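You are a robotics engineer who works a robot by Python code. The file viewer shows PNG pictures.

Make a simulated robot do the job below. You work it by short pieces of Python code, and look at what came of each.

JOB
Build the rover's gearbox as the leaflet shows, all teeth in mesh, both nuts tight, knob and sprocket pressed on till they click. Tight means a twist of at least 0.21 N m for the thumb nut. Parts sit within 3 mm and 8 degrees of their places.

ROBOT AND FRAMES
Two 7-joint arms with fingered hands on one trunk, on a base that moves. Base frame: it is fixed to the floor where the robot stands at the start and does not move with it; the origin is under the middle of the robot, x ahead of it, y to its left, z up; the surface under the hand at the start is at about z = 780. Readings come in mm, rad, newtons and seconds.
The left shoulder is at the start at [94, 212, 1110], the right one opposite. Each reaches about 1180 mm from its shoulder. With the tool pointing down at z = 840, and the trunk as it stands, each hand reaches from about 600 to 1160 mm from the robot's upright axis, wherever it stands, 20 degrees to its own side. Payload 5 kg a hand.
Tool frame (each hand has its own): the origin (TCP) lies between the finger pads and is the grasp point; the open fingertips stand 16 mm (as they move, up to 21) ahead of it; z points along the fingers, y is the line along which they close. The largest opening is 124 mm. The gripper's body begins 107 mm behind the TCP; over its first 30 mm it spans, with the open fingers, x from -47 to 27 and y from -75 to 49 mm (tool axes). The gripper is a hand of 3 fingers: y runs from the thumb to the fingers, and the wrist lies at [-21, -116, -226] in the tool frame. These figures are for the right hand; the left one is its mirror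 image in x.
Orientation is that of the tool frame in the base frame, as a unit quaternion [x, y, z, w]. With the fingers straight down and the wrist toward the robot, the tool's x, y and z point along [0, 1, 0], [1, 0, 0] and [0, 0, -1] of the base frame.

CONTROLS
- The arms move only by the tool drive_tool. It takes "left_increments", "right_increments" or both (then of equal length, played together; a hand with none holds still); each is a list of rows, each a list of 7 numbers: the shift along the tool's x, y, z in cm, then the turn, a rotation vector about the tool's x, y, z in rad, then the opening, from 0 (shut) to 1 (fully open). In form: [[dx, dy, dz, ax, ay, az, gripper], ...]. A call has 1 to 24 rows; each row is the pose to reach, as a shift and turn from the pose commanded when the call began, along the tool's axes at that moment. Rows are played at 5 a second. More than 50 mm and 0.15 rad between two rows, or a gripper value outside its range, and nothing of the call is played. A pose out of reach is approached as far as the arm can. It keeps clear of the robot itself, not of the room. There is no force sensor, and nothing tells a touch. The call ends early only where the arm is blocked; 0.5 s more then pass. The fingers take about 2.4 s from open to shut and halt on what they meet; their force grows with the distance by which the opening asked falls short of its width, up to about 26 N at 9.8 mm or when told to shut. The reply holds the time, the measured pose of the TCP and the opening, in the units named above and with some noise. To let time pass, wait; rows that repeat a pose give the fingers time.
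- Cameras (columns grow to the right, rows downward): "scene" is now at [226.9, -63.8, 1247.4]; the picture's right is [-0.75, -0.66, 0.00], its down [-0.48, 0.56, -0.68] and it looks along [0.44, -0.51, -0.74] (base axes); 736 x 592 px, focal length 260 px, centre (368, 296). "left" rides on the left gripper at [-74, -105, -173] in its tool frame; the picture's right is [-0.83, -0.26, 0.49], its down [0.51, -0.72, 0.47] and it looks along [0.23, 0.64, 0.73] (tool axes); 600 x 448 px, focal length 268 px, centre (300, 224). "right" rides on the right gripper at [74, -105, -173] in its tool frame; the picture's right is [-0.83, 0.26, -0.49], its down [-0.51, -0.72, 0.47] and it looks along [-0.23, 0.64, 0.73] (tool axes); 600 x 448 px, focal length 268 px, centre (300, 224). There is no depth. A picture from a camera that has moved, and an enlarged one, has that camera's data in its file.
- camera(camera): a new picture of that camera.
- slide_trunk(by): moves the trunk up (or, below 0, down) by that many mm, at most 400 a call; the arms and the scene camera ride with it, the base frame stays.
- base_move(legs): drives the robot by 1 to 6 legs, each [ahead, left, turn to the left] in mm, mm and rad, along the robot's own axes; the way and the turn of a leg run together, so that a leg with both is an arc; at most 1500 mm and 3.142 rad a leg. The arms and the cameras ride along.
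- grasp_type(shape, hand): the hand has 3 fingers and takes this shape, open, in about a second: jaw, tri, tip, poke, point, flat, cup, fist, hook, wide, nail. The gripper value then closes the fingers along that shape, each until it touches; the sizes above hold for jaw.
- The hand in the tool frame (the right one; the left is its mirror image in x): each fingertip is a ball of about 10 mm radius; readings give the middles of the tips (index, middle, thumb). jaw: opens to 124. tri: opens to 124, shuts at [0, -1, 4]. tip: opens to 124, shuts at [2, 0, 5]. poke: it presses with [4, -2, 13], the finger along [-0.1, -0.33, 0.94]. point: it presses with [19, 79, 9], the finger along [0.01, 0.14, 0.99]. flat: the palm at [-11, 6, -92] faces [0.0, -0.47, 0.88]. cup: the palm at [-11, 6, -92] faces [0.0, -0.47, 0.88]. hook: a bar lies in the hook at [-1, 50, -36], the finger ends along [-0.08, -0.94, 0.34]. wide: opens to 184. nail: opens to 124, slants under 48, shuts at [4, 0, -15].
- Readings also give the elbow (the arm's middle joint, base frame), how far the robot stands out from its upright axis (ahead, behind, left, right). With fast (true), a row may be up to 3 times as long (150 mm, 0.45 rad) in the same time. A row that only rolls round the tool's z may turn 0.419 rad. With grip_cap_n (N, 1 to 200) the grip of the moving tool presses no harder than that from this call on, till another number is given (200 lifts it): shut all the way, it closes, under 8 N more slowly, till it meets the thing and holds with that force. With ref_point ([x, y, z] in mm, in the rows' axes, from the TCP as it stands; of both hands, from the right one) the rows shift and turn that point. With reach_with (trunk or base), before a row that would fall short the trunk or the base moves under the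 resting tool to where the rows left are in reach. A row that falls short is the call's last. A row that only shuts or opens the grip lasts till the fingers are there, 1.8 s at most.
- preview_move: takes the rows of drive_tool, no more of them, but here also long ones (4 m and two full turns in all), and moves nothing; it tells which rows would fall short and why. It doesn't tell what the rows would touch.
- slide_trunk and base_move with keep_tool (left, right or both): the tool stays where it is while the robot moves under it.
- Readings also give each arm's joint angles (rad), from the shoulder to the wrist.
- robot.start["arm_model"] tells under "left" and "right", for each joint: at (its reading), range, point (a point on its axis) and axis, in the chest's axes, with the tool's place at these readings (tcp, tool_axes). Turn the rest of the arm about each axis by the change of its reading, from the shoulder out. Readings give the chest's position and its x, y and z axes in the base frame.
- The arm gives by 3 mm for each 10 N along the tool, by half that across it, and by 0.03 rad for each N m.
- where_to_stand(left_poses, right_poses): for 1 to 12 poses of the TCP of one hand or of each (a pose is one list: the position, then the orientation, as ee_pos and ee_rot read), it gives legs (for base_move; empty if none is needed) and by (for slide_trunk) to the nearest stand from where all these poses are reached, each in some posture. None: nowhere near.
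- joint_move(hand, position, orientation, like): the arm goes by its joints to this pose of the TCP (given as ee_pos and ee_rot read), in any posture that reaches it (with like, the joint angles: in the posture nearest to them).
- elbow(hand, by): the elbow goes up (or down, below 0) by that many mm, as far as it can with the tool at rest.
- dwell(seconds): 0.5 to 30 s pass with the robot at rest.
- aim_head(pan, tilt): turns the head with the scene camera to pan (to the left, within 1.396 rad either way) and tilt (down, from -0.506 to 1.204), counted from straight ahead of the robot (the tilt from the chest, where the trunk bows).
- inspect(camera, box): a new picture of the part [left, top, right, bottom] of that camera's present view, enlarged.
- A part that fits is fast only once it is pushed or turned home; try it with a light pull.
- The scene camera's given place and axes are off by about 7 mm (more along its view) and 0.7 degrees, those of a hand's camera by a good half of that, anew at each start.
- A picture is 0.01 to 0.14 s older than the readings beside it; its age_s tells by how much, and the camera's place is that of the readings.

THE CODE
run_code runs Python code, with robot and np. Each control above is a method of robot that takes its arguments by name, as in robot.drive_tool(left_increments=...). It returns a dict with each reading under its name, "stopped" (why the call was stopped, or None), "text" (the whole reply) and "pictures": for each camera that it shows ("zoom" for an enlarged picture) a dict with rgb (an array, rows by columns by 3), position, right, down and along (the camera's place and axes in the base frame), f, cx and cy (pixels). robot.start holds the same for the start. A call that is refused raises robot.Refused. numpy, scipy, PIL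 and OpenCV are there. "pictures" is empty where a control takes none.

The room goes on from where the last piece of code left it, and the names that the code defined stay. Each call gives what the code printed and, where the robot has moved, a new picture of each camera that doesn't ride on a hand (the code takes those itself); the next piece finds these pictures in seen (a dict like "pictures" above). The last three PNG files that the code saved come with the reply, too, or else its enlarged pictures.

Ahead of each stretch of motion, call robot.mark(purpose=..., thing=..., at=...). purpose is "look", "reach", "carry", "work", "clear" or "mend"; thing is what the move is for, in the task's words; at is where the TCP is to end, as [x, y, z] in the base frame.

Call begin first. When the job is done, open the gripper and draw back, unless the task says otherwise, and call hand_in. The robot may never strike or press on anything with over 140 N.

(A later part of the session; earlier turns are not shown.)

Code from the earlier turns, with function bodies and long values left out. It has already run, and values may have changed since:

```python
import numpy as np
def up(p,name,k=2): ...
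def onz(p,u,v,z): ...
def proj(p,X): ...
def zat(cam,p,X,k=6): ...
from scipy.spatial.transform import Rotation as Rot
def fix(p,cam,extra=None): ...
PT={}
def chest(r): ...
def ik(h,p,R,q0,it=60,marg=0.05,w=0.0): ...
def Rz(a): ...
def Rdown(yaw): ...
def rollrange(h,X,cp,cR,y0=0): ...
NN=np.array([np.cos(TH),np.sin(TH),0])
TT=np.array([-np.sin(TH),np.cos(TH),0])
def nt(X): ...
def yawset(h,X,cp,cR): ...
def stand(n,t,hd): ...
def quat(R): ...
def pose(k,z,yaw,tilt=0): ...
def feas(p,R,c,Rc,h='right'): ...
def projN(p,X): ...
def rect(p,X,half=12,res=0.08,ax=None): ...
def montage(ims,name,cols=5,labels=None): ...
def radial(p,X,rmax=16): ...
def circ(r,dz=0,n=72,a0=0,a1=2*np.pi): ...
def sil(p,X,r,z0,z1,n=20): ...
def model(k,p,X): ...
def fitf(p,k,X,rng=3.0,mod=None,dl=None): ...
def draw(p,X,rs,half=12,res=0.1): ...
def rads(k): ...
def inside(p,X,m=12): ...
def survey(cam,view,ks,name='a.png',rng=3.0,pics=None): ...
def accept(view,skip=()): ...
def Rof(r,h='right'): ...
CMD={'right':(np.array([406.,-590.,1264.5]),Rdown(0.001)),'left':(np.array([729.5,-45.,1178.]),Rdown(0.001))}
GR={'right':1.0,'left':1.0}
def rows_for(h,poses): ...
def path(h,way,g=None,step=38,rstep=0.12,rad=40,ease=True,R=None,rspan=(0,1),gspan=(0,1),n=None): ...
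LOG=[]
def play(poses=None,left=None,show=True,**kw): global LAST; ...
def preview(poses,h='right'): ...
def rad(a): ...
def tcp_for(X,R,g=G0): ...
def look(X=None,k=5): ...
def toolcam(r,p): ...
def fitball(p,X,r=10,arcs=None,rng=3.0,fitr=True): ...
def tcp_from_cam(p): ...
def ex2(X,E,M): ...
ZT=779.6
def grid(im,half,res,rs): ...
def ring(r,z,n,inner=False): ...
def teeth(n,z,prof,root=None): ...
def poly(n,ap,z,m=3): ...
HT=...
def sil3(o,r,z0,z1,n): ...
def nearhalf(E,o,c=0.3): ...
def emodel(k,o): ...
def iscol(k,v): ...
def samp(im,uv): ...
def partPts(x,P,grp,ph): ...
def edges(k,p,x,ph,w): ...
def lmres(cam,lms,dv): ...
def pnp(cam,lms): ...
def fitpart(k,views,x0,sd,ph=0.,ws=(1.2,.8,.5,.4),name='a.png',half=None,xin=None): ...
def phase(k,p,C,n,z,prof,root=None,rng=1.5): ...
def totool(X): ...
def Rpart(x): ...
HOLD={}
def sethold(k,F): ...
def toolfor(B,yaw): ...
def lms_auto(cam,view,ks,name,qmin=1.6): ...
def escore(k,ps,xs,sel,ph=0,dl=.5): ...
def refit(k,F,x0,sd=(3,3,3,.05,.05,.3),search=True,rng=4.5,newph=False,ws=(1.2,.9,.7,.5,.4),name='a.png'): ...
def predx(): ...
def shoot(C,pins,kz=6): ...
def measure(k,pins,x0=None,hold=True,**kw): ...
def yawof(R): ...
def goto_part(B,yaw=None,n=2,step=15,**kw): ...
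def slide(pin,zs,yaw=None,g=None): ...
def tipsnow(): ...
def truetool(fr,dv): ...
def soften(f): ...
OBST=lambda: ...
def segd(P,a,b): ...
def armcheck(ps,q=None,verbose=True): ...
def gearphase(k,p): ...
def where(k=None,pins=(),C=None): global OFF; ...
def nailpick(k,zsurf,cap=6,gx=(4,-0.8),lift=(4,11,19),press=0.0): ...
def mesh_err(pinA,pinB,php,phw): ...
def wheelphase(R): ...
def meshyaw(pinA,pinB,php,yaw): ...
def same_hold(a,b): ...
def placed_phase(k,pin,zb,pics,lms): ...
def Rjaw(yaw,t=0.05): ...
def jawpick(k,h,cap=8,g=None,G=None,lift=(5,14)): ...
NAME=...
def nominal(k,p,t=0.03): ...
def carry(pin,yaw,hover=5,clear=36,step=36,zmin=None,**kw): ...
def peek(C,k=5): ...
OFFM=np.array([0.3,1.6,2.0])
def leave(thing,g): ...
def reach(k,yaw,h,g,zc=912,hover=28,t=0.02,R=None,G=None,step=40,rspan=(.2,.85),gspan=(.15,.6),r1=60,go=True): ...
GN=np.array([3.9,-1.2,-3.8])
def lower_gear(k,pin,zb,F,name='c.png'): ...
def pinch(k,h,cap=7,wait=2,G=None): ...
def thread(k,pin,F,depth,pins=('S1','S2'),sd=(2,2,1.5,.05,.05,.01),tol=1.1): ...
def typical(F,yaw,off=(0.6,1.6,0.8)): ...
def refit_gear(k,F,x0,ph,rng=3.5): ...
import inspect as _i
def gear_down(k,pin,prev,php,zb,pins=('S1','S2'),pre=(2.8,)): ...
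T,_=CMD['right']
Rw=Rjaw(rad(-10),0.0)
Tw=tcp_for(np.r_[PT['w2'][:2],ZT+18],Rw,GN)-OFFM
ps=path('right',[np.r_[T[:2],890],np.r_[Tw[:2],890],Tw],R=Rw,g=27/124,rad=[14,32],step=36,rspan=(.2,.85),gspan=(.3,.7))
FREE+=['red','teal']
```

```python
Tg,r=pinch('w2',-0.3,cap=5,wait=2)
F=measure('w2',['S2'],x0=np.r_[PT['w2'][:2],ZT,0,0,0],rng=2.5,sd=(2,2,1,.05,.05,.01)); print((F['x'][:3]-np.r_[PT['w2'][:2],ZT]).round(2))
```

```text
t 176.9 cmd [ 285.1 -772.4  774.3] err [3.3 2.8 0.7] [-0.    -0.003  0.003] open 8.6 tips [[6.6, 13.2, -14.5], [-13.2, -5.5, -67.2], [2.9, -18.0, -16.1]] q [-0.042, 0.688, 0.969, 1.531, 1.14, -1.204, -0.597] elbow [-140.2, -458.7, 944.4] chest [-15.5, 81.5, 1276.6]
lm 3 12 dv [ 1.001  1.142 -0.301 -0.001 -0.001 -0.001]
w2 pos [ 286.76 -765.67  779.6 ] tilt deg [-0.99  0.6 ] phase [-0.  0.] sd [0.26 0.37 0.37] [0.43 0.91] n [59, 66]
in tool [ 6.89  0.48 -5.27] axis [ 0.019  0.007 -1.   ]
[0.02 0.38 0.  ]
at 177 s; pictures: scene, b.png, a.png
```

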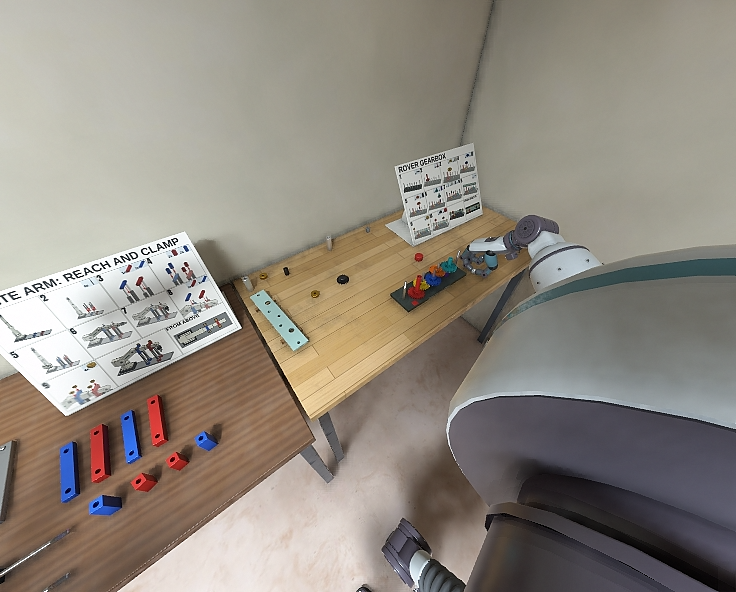

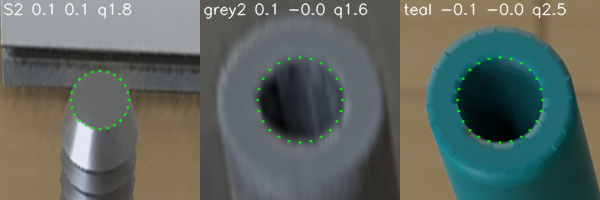

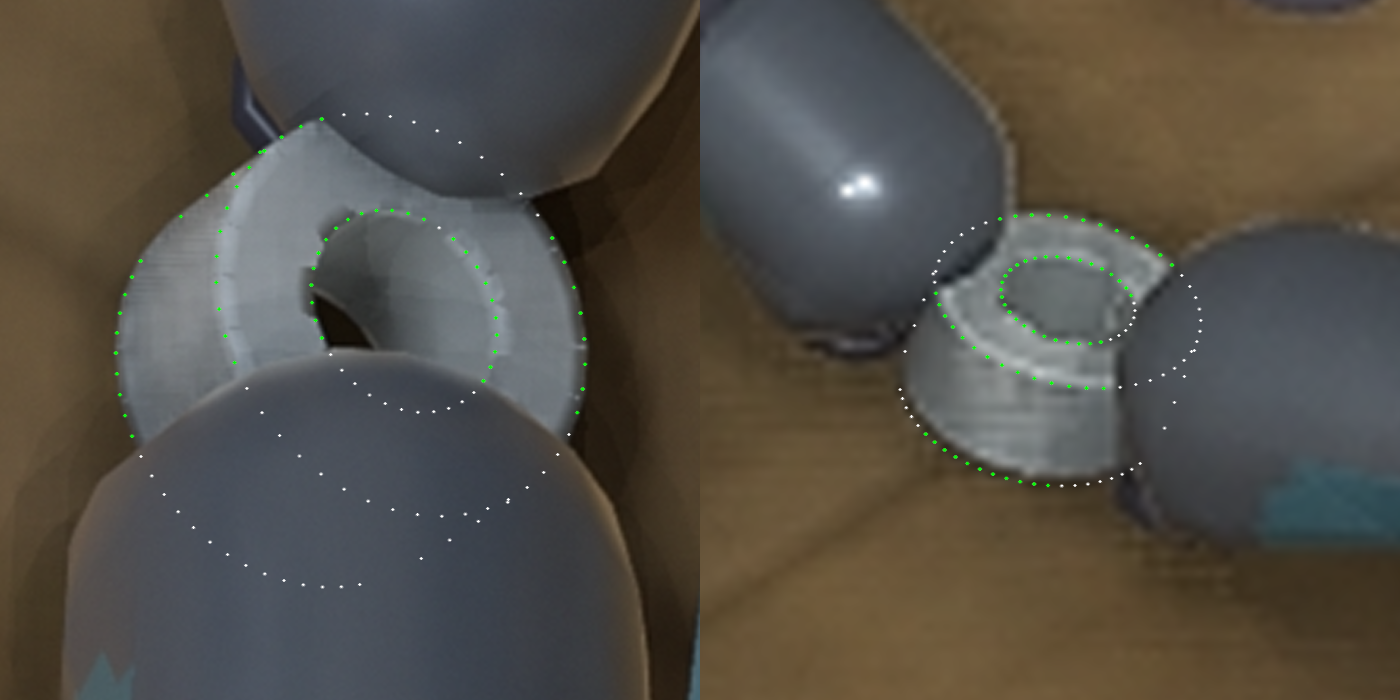

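```python
typical(F,rad(-10)); soften(.5); print(HOLD['p'])
carry('A4',rad(2),hover=4,clear=32,r0=30)
F=measure('w2',['S1','S2'],rng=3,sd=(2,2,1.5,.04,.04,.01)); print((F['x'][:3]-PT['A4']).round(2))
```

```text
[ 5.44535548 -0.78324766 -4.0445645 ]
arm clearance (47, 0) end elbow [-123. -477.  962.] q [-0.03  0.75  0.86  1.81  1.17 -1.31 -0.43]
t 179.3 cmd [ 372.  -643.4  858.6] err [ 1.2  0.9 -0.8] [ 0.001 -0.006 -0.001] open 8.5 tips [[6.6, 13.2, -14.5], [-12.5, -3.8, -68.3], [2.9, -18.0, -16.1]] q [-0.026, 0.749, 0.86, 1.819, 1.166, -1.312, -0.422] elbow [-121.2, -478.4, 959.4] chest [-14.7, 81.1, 1275.7]
lm 6 12 dv [ 0.885  0.733  1.048  0.    -0.002 -0.001]
w2 pos [ 371.56 -638.25  862.43] tilt deg [0.77 0.77] phase [12.  0.] sd [0.22 0.18 0.26] [0.46 0.82] n [60, 79]
in tool [ 5.23 -0.29 -3.78] axis [-0.005  0.017 -1.   ]
[ 0.51 -0.2   3.73]
at 179 s; pictures: scene, b.png, a.png
```

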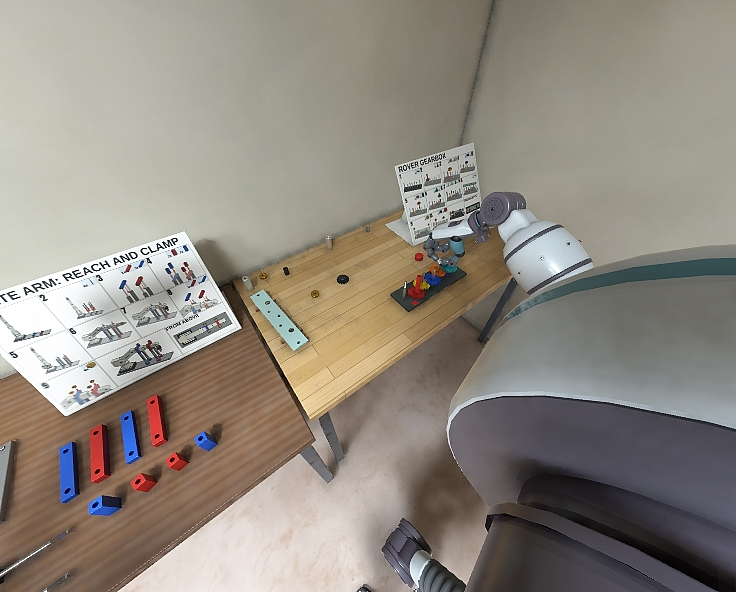

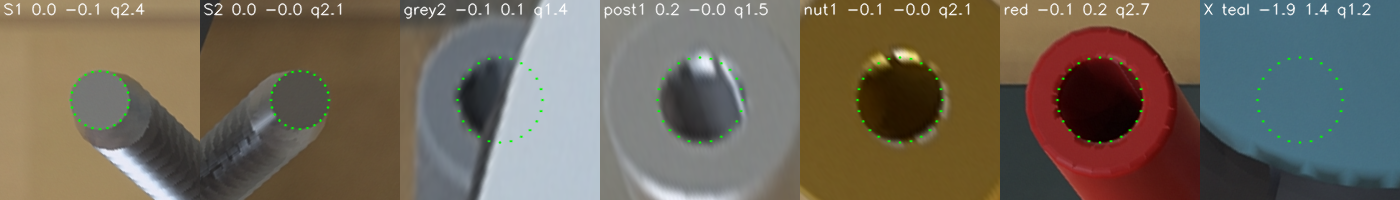

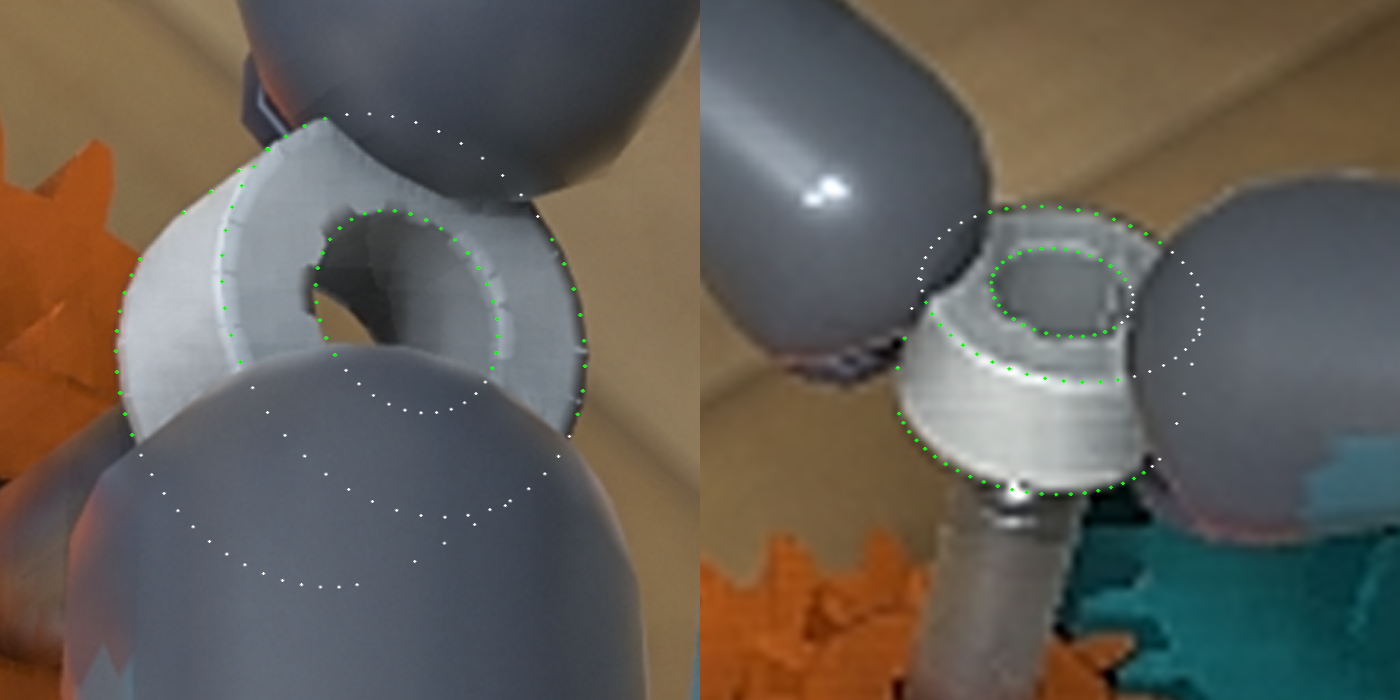

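```python
o=thread('w2','A4',F,16); print(o is None)
```

```text
t 180.6 cmd [ 371.6 -643.3  839. ] err [0.9 1.  1.2] [ 0.001 -0.003 -0.004] open 8.5 tips [[6.6, 13.2, -14.5], [-12.5, -3.8, -68.3], [2.9, -18.0, -16.1]] q [-0.028, 0.723, 0.846, 1.812, 1.148, -1.274, -0.449] elbow [-126.1, -469.8, 951.5] chest [-14.6, 81.3, 1275.7]
True
at 181 s; pictures: scene, c.png
```

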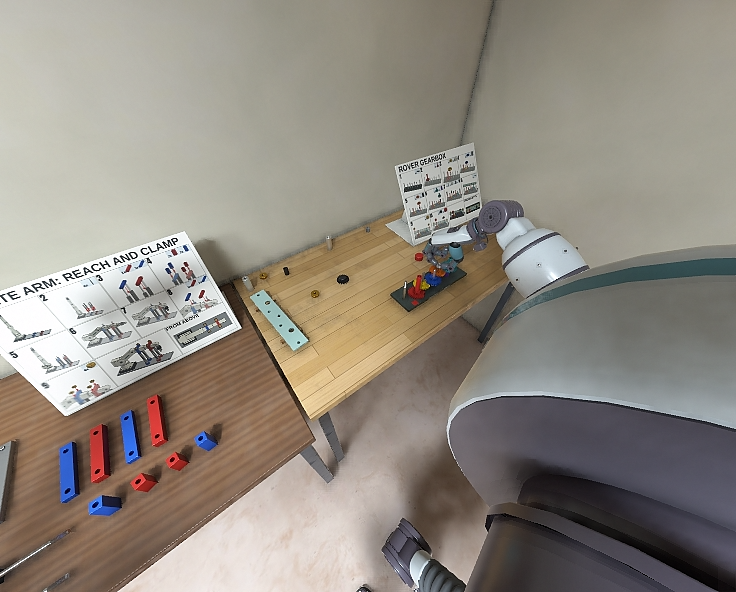

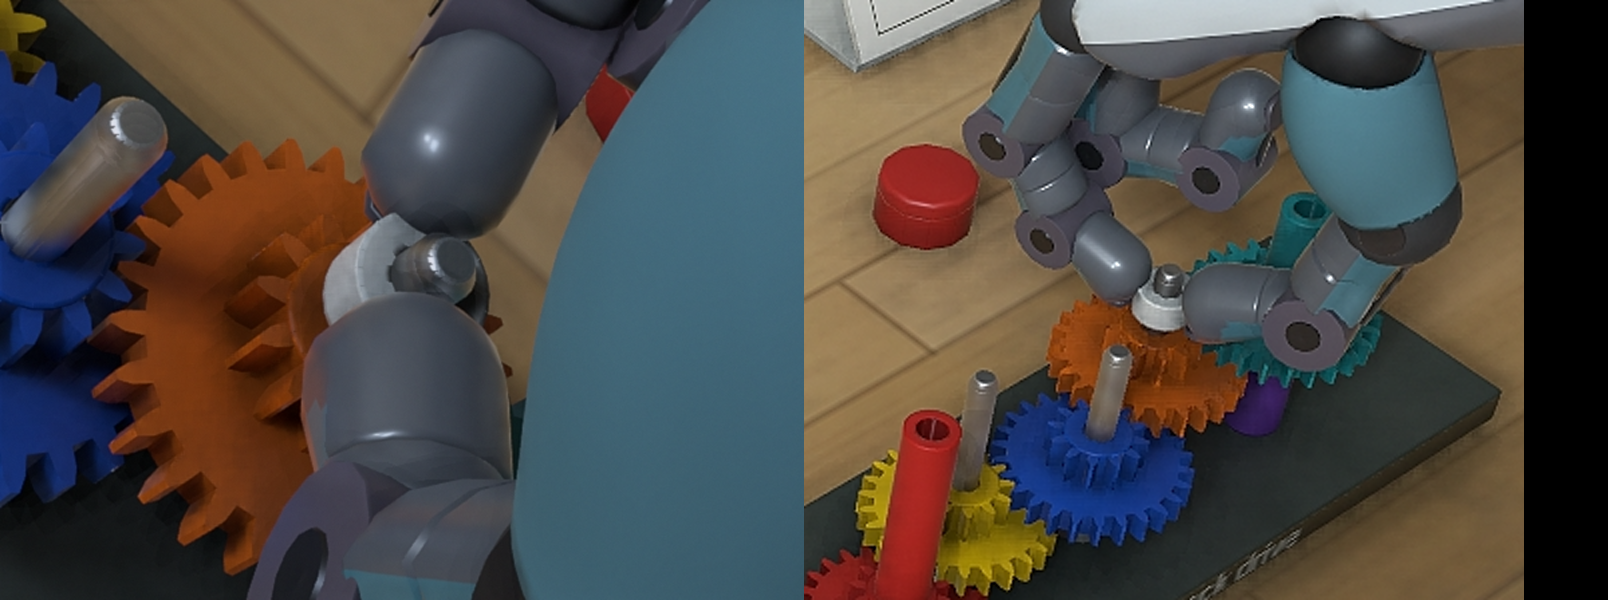

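```python
leave('white spacer',23)
ps=reach('black1',rad(-8),10,24,G=GN,t=0.02,hover=28,zc=900)
if ps is None: where('black1')
```

```text
arm clearance (57, 0) end elbow [ 242. -378.  932.] q [ 0.96  0.57 -0.29  1.41  0.45 -1.17  0.32]
t 186.9 cmd [ 797.8 -325.9  811.8] err [0.7 0.3 1.6] [ 0.004 -0.003  0.005] open 23.8 tips [[3.5, 22.2, -13.1], [-13.3, -3.7, -56.8], [2.5, -22.7, -15.9]] q [0.977, 0.559, -0.258, 1.442, 0.452, -1.223, 0.297] elbow [245.8, -374.9, 936.3] chest [-16.2, 81.0, 1275.7]
lm 4 true-cmd [-0.73  1.08  2.28] [ 0.0026 -0.0011  0.0051] part top in tool [ 4.5 -0.5  7.4]
at 187 s; pictures: scene, b.png, a.png
```

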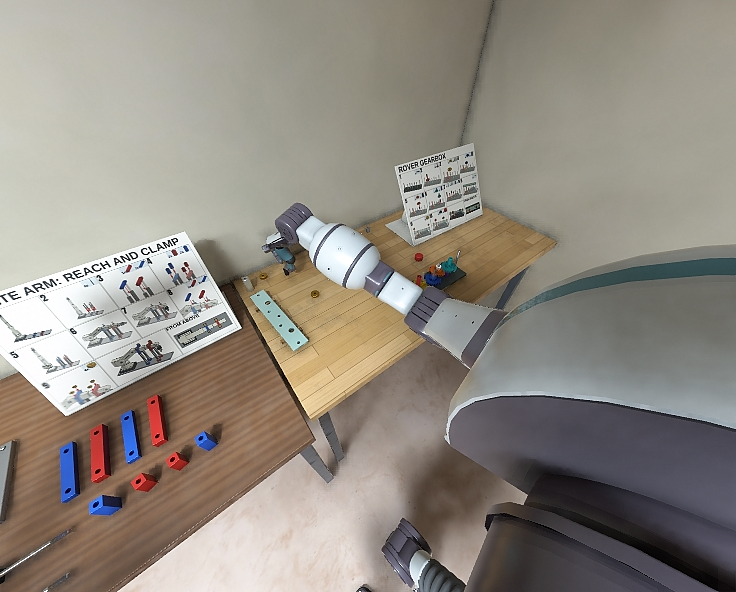

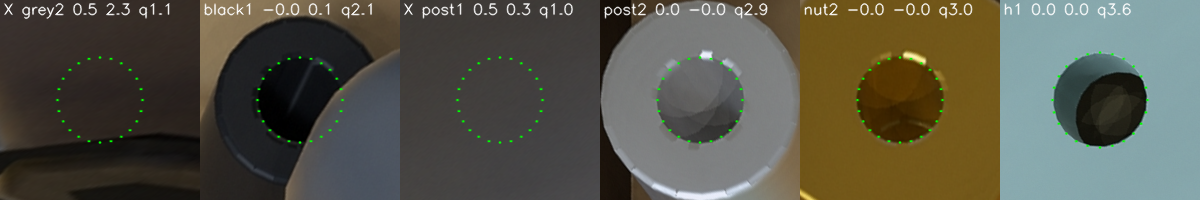

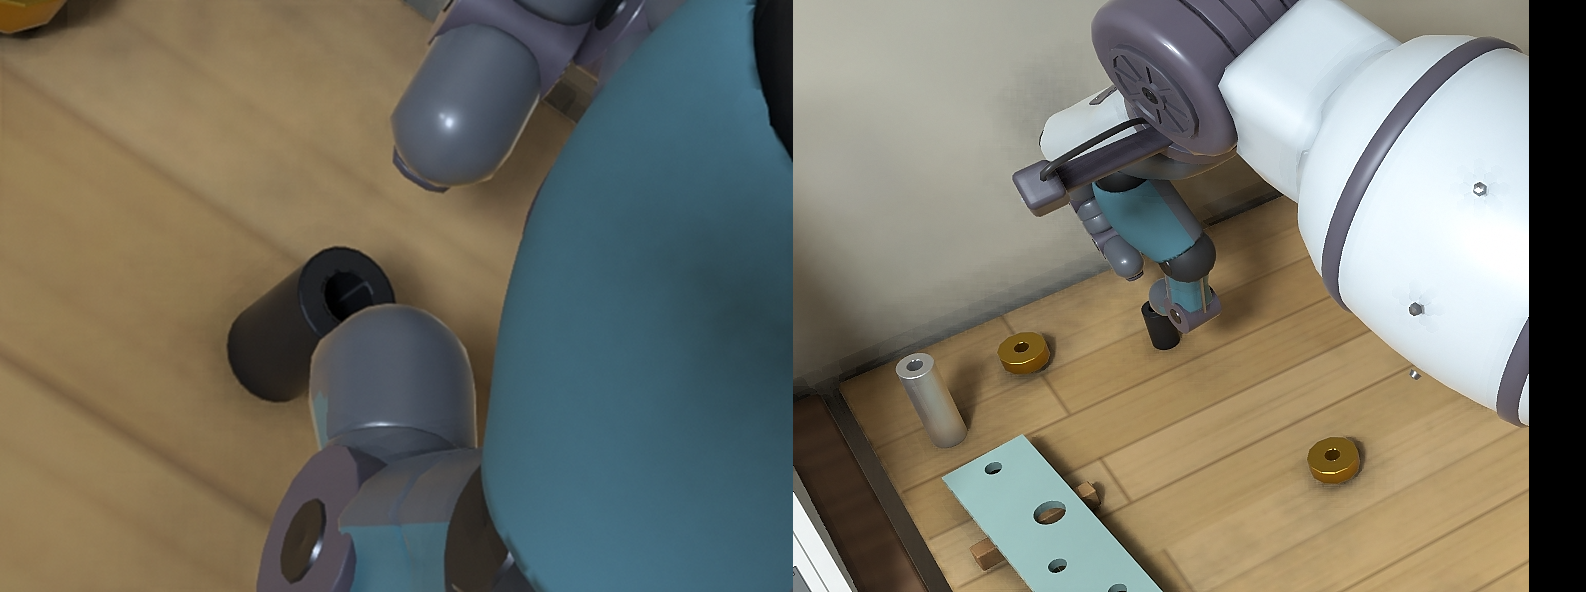

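```python
Tg,r=pinch('black1',10,cap=7)
F=measure('black1',[],x0=np.r_[PT['black1'][:2],ZT,0,0,0],rng=2,sd=(1.5,1.5,.5,.04,.04,.01)); print((F['x'][:3]-np.r_[PT['black1'][:2],ZT]).round(2))
```

```text
t 189.6 cmd [ 798.8 -325.4  783.5] err [2.  2.  2.8] [ 0.004 -0.003  0.005] open 9.6 tips [[6.6, 13.1, -14.0], [-13.4, -5.0, -66.6], [1.9, -18.3, -16.9]] q [0.963, 0.543, -0.264, 1.403, 0.436, -1.175, 0.291] elbow [242.6, -369.7, 930.0] chest [-15.9, 80.9, 1275.7]
lm 3 10 dv [-0.081  1.034  0.274 -0.001  0.    -0.001]
black1 pos [ 797.72 -321.55  779.71] tilt deg [0.41 1.13] phase [-0. -0.] sd [0.33 0.17 0.3 ] [0.18 0.32] n [99, 90]
in tool [ 3.69 -1.69  3.79] axis [-0.004  0.041 -0.999]
[ 0.37 -1.24  0.11]
at 190 s; pictures: scene, b.png, a.png
```

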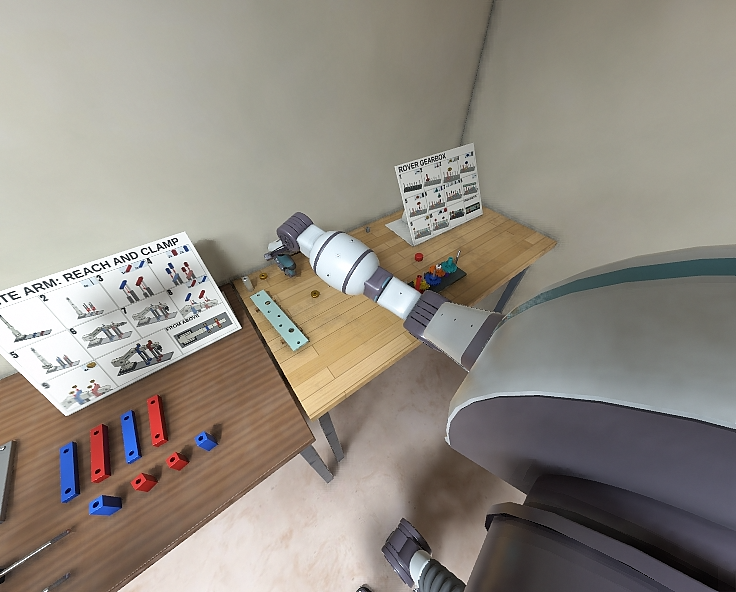

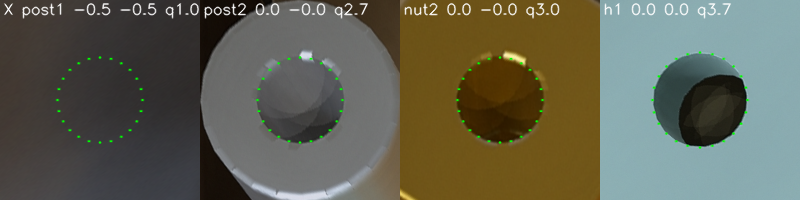

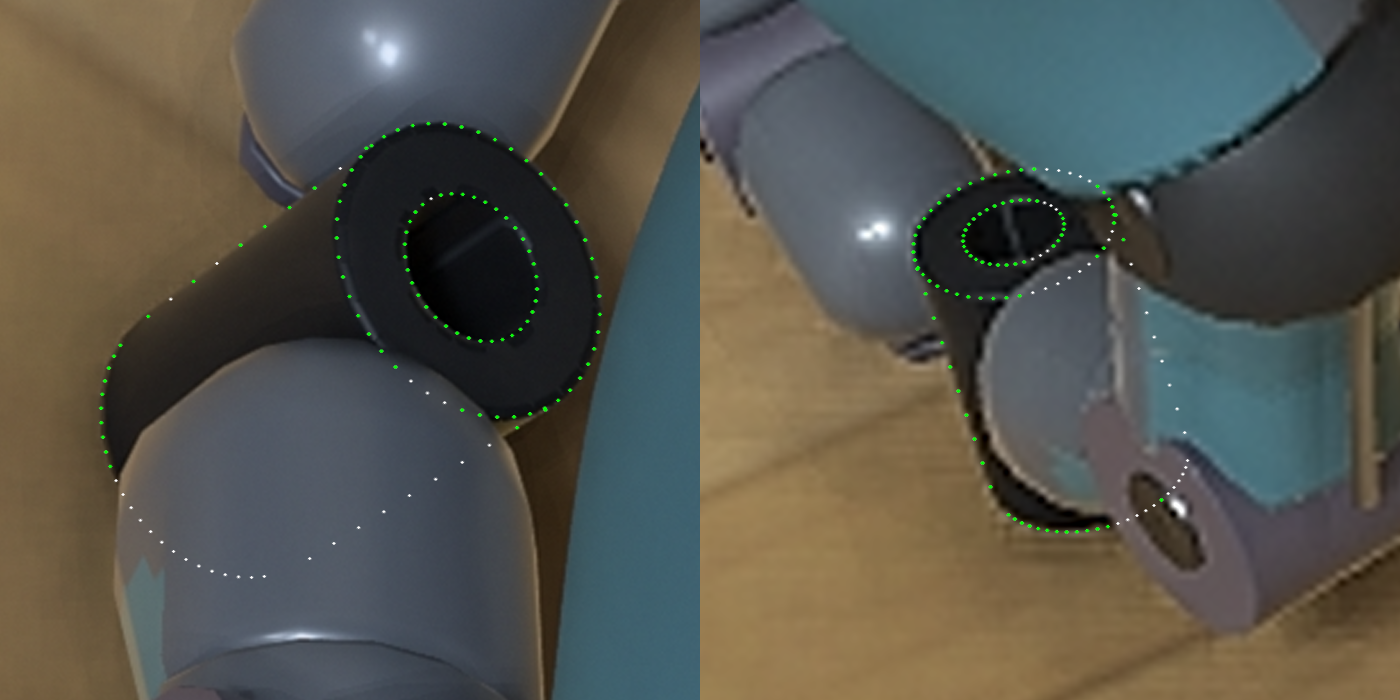

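```python
typical(F,rad(-8)); print(HOLD['p'])
carry('A2',rad(2),hover=4,clear=32)
F=measure('black1',['S1','S2'],rng=3,sd=(2,2,1.5,.04,.04,.01)); print((F['x'][:3]-PT['A2']).round(2))
```

```text
[ 3.04074085 -1.39456614  6.13616991]
arm clearance (70, 21) end elbow [-141. -471.  961.] q [-0.08  0.73  0.81  1.99  1.11 -1.25 -0.27]
t 194.5 cmd [ 387.9 -571.1  868.9] err [2.5 1.6 0.7] [-0.002 -0.002  0.002] open 9.4 tips [[6.6, 13.1, -14.0], [-12.5, -4.4, -69.8], [1.9, -18.3, -16.9]] q [-0.066, 0.723, 0.805, 1.995, 1.098, -1.262, -0.271] elbow [-137.6, -464.7, 954.0] chest [-15.7, 80.9, 1275.2]
lm 6 12 dv [-0.277  0.495  0.432  0.    -0.002  0.   ]
black1 pos [ 387.58 -568.03  863.1 ] tilt deg [ 0.39 -0.14] phase [10. -0.] sd [0.19 0.19 0.23] [0.19 0.26] n [93, 111]
in tool [ 3.12 -0.47  5.77] axis [-0.011  0.038 -0.999]
[0.9  0.11 4.41]
at 194 s; pictures: scene, b.png, a.png
```

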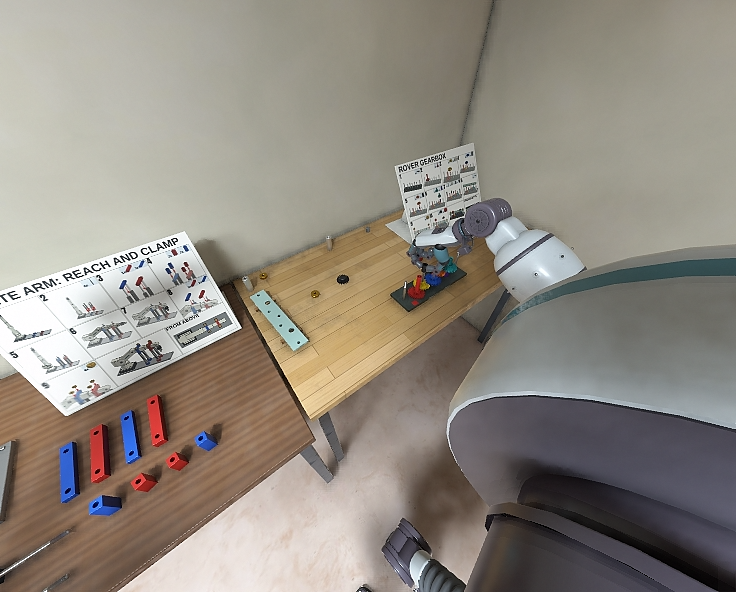

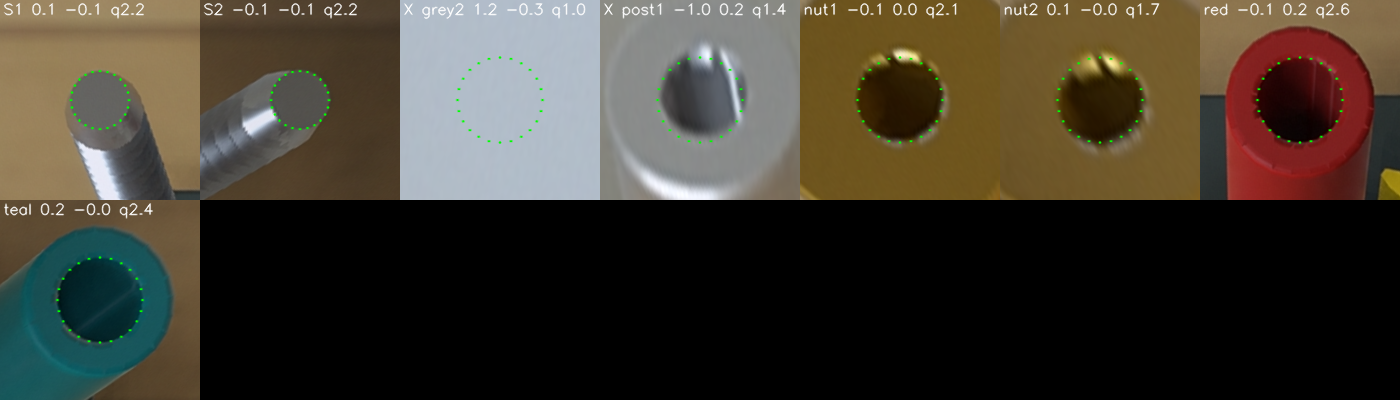

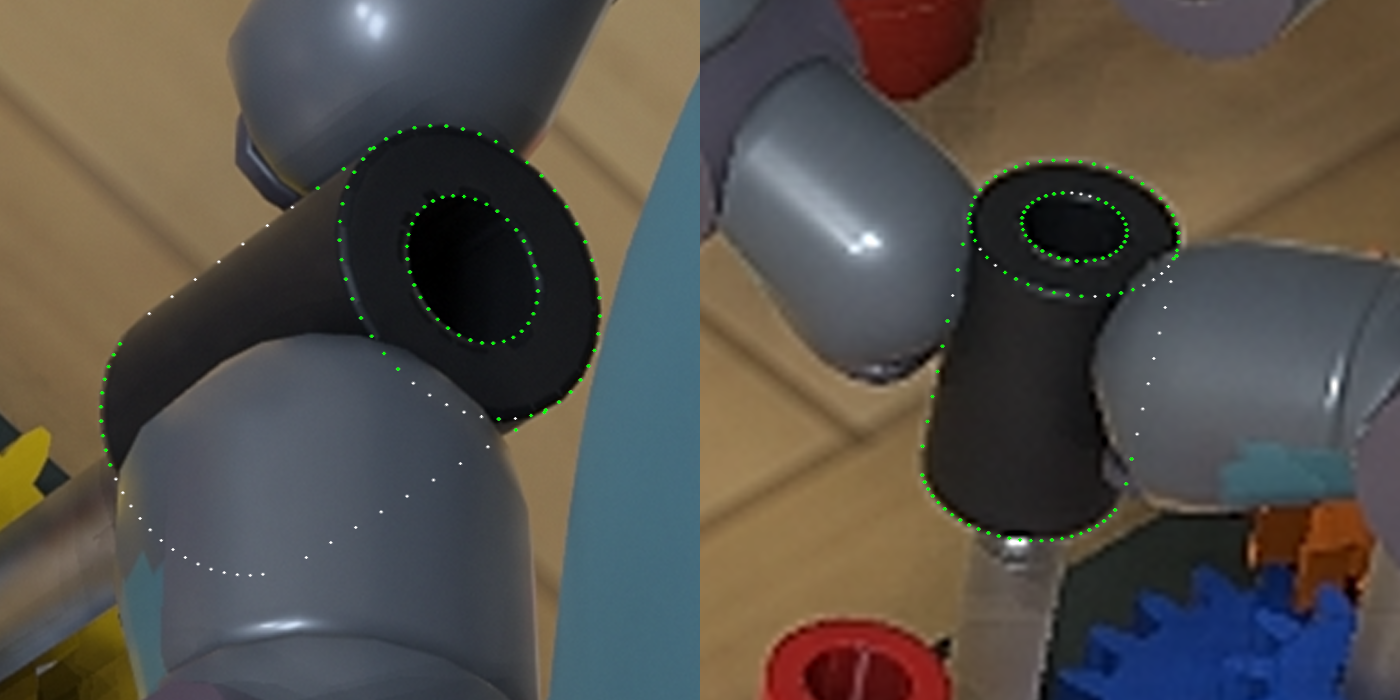

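```python
o=thread('black1','A2',F,33); print(o is None)
fs=fix(robot.camera(camera='scene')['pictures']['scene'],'scene')
up(zat('scene',fs,np.r_[PT['grey2'][:2]+[-40,-50],830],6),'b.png')
```

```text
t 196.3 cmd [ 387.  -571.2  831.5] err [ 2.8  2.9 -0. ] [ 0.005 -0.004  0.002] open 8.3 tips [[6.6, 13.1, -14.0], [-13.2, -2.9, -71.1], [2.8, -17.6, -15.6]] q [-0.063, 0.684, 0.763, 1.958, 1.07, -1.211, -0.312] elbow [-140.9, -454.9, 943.2] chest [-15.8, 80.9, 1275.4]
True
at 196 s; pictures: scene, c.png, b.png
```

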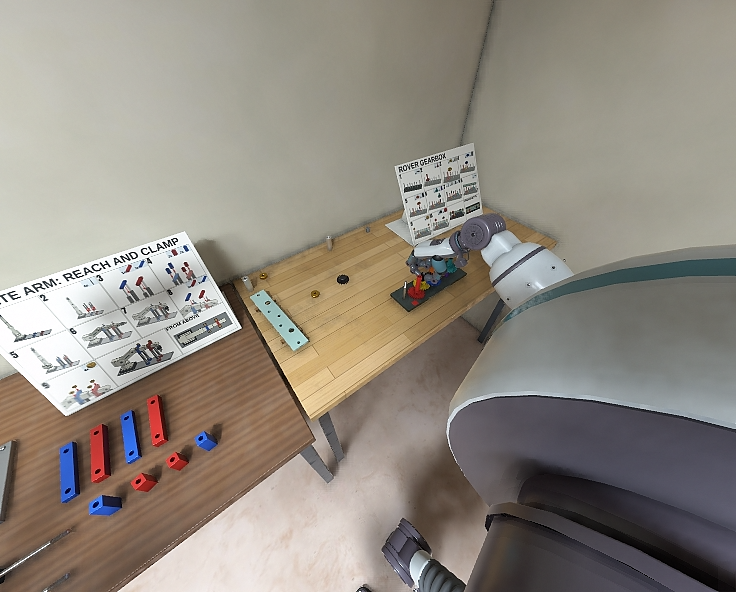

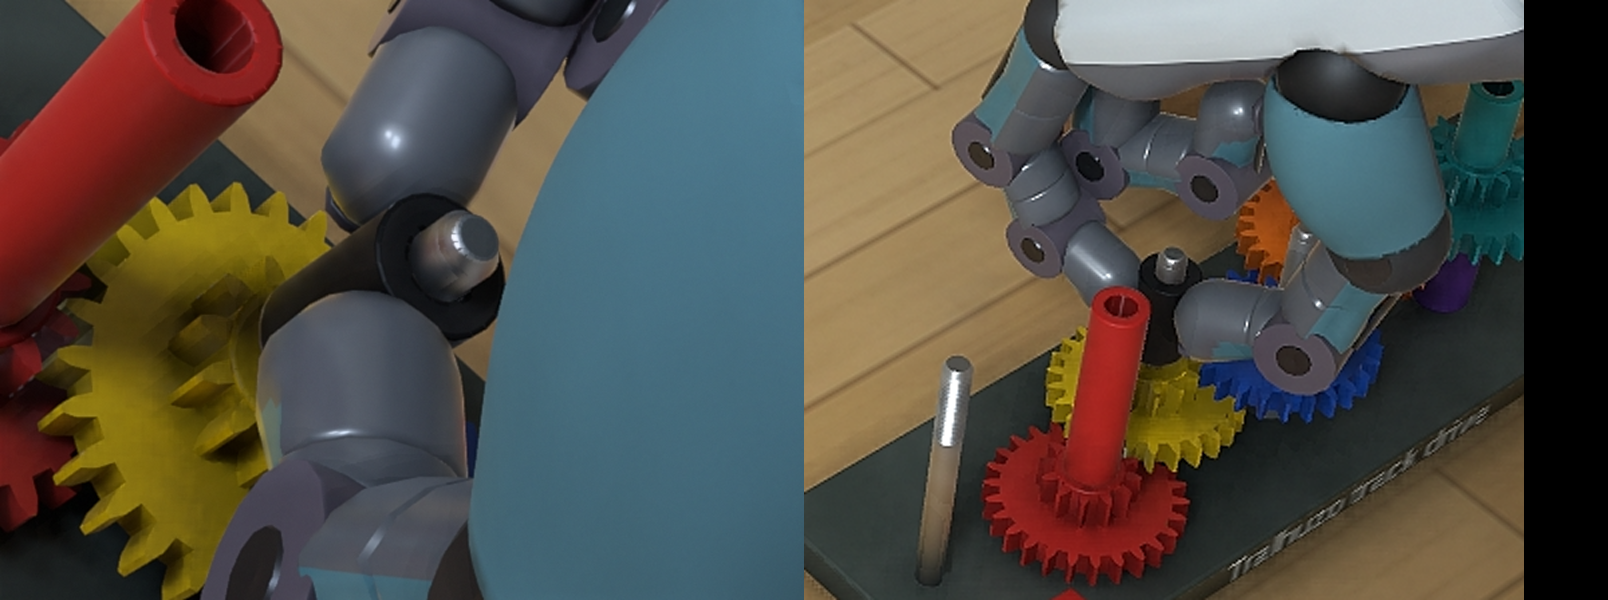

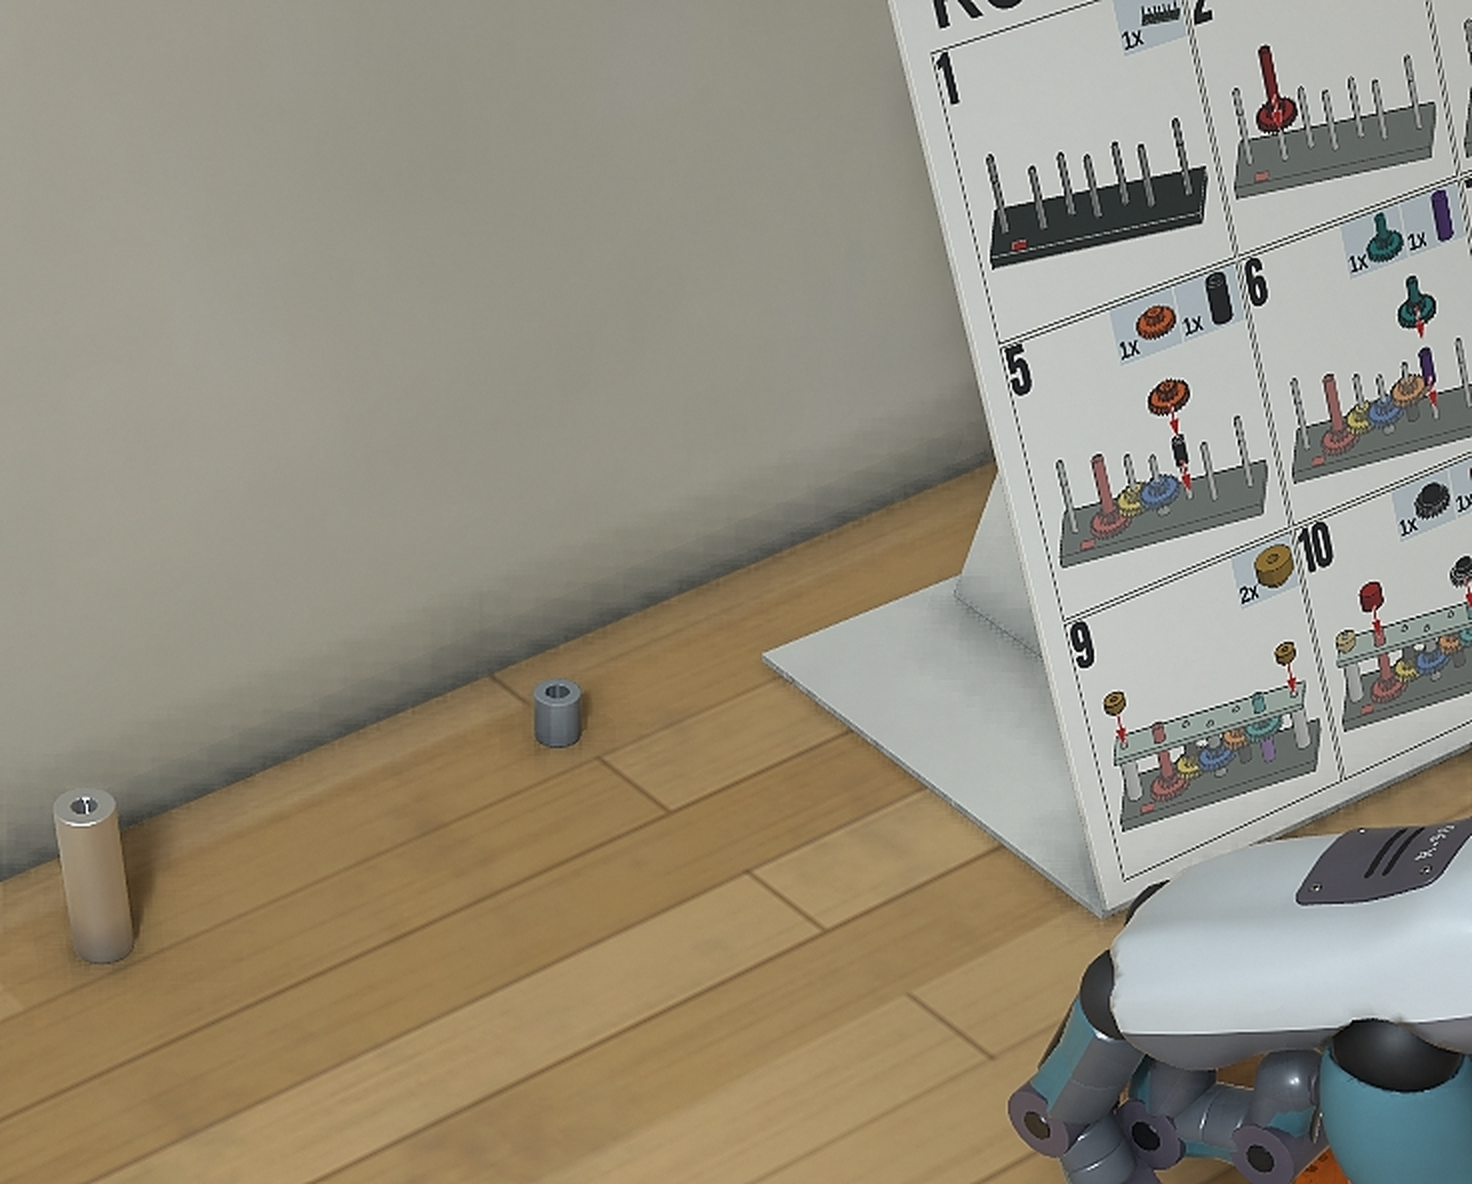

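```python
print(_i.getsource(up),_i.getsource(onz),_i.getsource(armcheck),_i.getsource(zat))
zz=zat('scene',fs,np.r_[PT['grey2'][:2]+[-40,-50],830],6)
for uv in [(0,882),(300,757),(490,677),(750,567),(990,463)]:
    X=onz(zz,uv[0]/2,uv[1]/2,ZT); print(np.round(nt(X),1))
print('stand corner',np.round(nt(onz(zz,763/2,657/2,ZT+2)),1), 'grey2',np.round(nt(PT['grey2']),1),'post1',np.round(nt(PT['post1']),1))
T,R=CMD['right']; zh=zat('scene',fs,T+[0,0,80],4); 
im=up(zh,'a.png')
from PIL import Image,ImageDraw
im=Image.open('a.png').convert('RGB'); d=ImageDraw.Draw(im); Tt=T+[1.5,1.6,.5]
for y in range(-160,101,20):
    for z in range(-240,21,20):
        u,v=proj(zh,Tt+R@[20,y,z]); s=im.size[0]/zh['rgb'].shape[1]; d.ellipse([u*s-2,v*s-2,u*s+2,v*s+2],fill=(255,0,0) if y and z else (0,255,0))
        if y%40==0 and z%40==0: d.text((u*s+3,v*s),'%d,%d'%(y,z),fill=(255,255,0))
im.save('a.png')
```

```text
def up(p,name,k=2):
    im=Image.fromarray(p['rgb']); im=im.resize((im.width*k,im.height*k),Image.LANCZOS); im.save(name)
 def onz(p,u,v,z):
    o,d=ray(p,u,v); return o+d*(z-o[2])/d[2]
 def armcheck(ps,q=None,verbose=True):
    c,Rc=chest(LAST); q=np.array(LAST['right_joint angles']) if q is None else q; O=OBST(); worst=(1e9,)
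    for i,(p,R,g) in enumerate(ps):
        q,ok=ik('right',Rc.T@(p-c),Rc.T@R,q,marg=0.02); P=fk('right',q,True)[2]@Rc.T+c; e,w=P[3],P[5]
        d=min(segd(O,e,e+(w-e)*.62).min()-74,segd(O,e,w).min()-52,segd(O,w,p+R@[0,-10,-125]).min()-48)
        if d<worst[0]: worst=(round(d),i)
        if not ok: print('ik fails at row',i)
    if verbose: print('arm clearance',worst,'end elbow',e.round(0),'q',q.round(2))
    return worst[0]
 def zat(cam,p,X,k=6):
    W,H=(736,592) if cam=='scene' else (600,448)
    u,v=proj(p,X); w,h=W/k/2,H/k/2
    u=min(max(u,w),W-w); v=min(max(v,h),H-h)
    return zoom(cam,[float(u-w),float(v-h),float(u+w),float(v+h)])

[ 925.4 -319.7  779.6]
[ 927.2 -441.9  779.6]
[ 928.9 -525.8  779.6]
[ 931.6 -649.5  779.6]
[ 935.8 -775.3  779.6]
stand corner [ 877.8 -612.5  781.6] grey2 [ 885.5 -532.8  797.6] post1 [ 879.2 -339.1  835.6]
at 196 s; pictures: a.png
```

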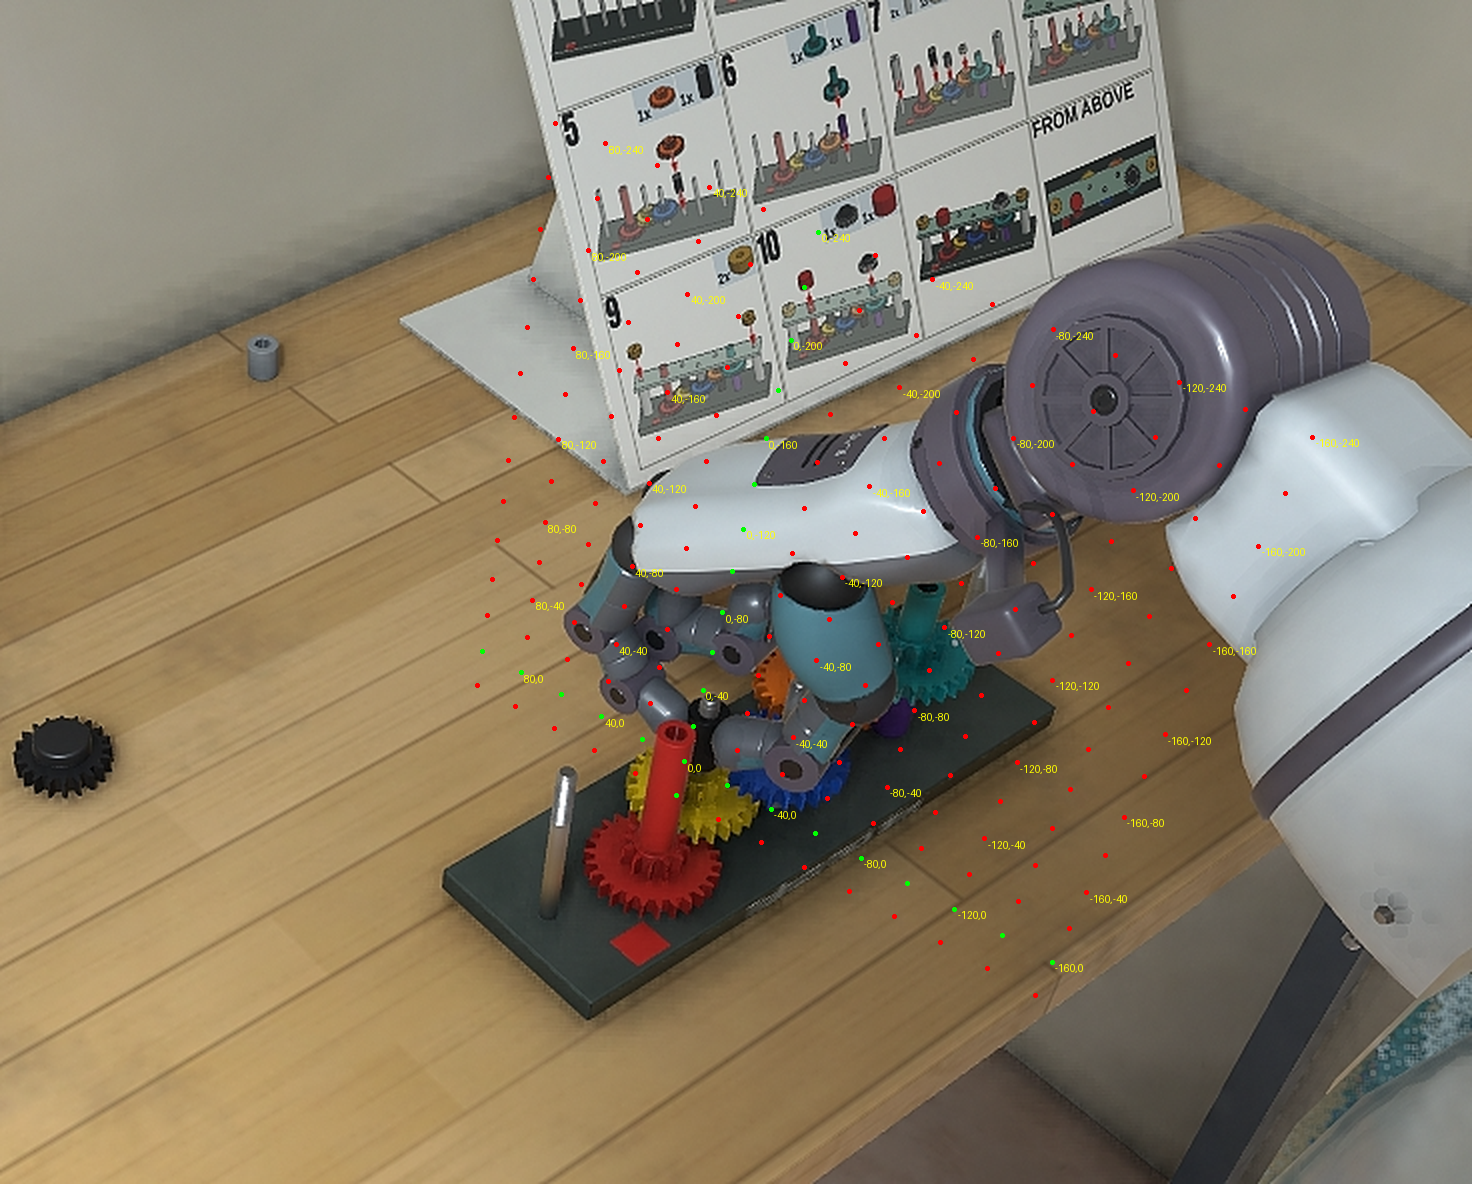

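```python
def handpts(g=24):
    e=(g-8)/2
    P=[(20,64+e*.75,-46,0),(20,46+e,-18,0),(20,56,-85,0),(5,14+e,-14,11),(-30,62+e*.5,-55,0),(-30,58,-90,0),(27,49,-107,0),(27,49,-137,0),(-47,49,-107,0),(-47,49,-137,0),
       (70,-108,-178,24),(-70,-116,-226,52),(10,-116,-226,52),(31,-66-e*.5,-75,0),(16,-52-e,-15,0),(-14,-52-e,-15,0),(3,-18-e,-16,11),(-20,-66-e*.5,-75,0)]
    return np.array(P,float)
WALL=935.
def leafd(Q):
    # distance of points (n,t,z) to the two leaflets (flat plates)
    out=[]
    for tl,th in ((-1000,-613),(80,500)):
        a=np.array([690,780.]); b=np.array([840,1050.]); u=(b-a)/np.linalg.norm(b-a); s=np.clip((Q[:,[0,2]]-a)@u,0,np.linalg.norm(b-a))
        dn=np.linalg.norm(Q[:,[0,2]]-a-s[:,None]*u,axis=1); dt=np.maximum(0,np.maximum(tl-Q[:,1],Q[:,1]-th)); out.append(np.hypot(dn,dt))
    return np.min(out,0)
def roomcheck(ps,H=None):
    w=(1e9,); l=(1e9,); prev=None; pp=[]
    for i,(p,R,g) in enumerate(ps):
        if prev is not None: pp.append((i,(p+prev[0])/2,R,g))
        pp.append((i,p,R,g)); prev=(p,R,g)
    for i,p,R,g in pp:
        P=handpts(g*124) if H is None else H; W=p+OFFM+P[:,:3]@R.T; Q=np.c_[W[:,:2]@NN[:2],W[:,:2]@TT[:2],W[:,2]]
        d=WALL-Q[:,0]-P[:,3]; e=leafd(Q)-P[:,3]
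        if d.min()<w[0]: w=(round(d.min(),1),i,int(d.argmin()))
        if e.min()<l[0]: l=(round(e.min(),1),i,int(e.argmin()))
    print('wall',w,'leaflet',l); return w[0],l[0]
def NT(n,t,z): return np.r_[n*NN[:2]+t*TT[:2],z]
def Rside(yaw,a,t=0.02): return Rjaw(yaw,t)@Rot.from_rotvec([0,a,0]).as_matrix()
T,_=CMD['right']; Rw=Rside(rad(-80),rad(6.5)); Gs=np.array([3.2,-1.2,-3.8])
Tw=tcp_for(np.r_[PT['grey2'][:2],ZT+2+26],Rw,Gs)-OFFM
g0=GR['right']; GR['right']=23/124
ps=path('right',[np.r_[T[:2],895],NT(800,-485,885),Tw+[0,0,22],Tw],R=Rw,g=24/124,rad=[14,70,18],step=40,rspan=(.14,.75)); GR['right']=g0
for p,R,g in ps: print(np.round(nt(p),0),round(np.degrees(yawof(R))))
full=ps+[(Tw-[0,0,26],Rw,24/124)]
roomcheck(full); armcheck(full); print(robot.preview_move(right_increments=rows_for('right',full))['text'])
```

```text
[ 502. -473.  842.] 2
[ 502. -473.  854.] 2
[ 502. -473.  868.] 2
[ 502. -473.  885.] 2
[ 516. -474.  894.] 1
[ 535. -474.  894.] -4
[ 556. -475.  893.] -10
[ 579. -476.  892.] -16
[ 602. -477.  892.] -23
[ 626. -478.  891.] -29
[ 650. -479.  890.] -36
[ 674. -480.  889.] -43
[ 699. -481.  888.] -50
[ 724. -482.  888.] -57
[ 748. -483.  886.] -63
[ 772. -486.  883.] -70
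[ 794. -491.  878.] -76
[ 814. -497.  870.] -80
[ 831. -505.  861.] -80
[ 846. -513.  851.] -80
[ 859. -521.  842.] -80
[ 871. -529.  833.] -80
[ 879. -534.  823.] -80
[ 883. -536.  811.] -80
[ 884. -537.  802.] -80
wall (np.float64(11.5), 25, 0) leaflet (np.float64(32.0), 20, 9)
arm clearance (43, 0) end elbow [ 278. -416.  997.] q [ 1.13  0.64 -0.01  0.84 -0.04 -1.2   1.11]
Traceback (most recent call last):
  File "code98", line 33, in <module>
    roomcheck(full); armcheck(full); print(robot.preview_move(right_increments=rows_for('right',full))['text'])
                                           ~~~~~~~~~~~~~~~~~~^^^^^^^^^^^^^^^^^^^^^^^^^^^^^^^^^^^^^^^^^
Refused: the rows must be a list of 1 to 24 entries
at 196 s; pictures: none, as the robot has not moved
```

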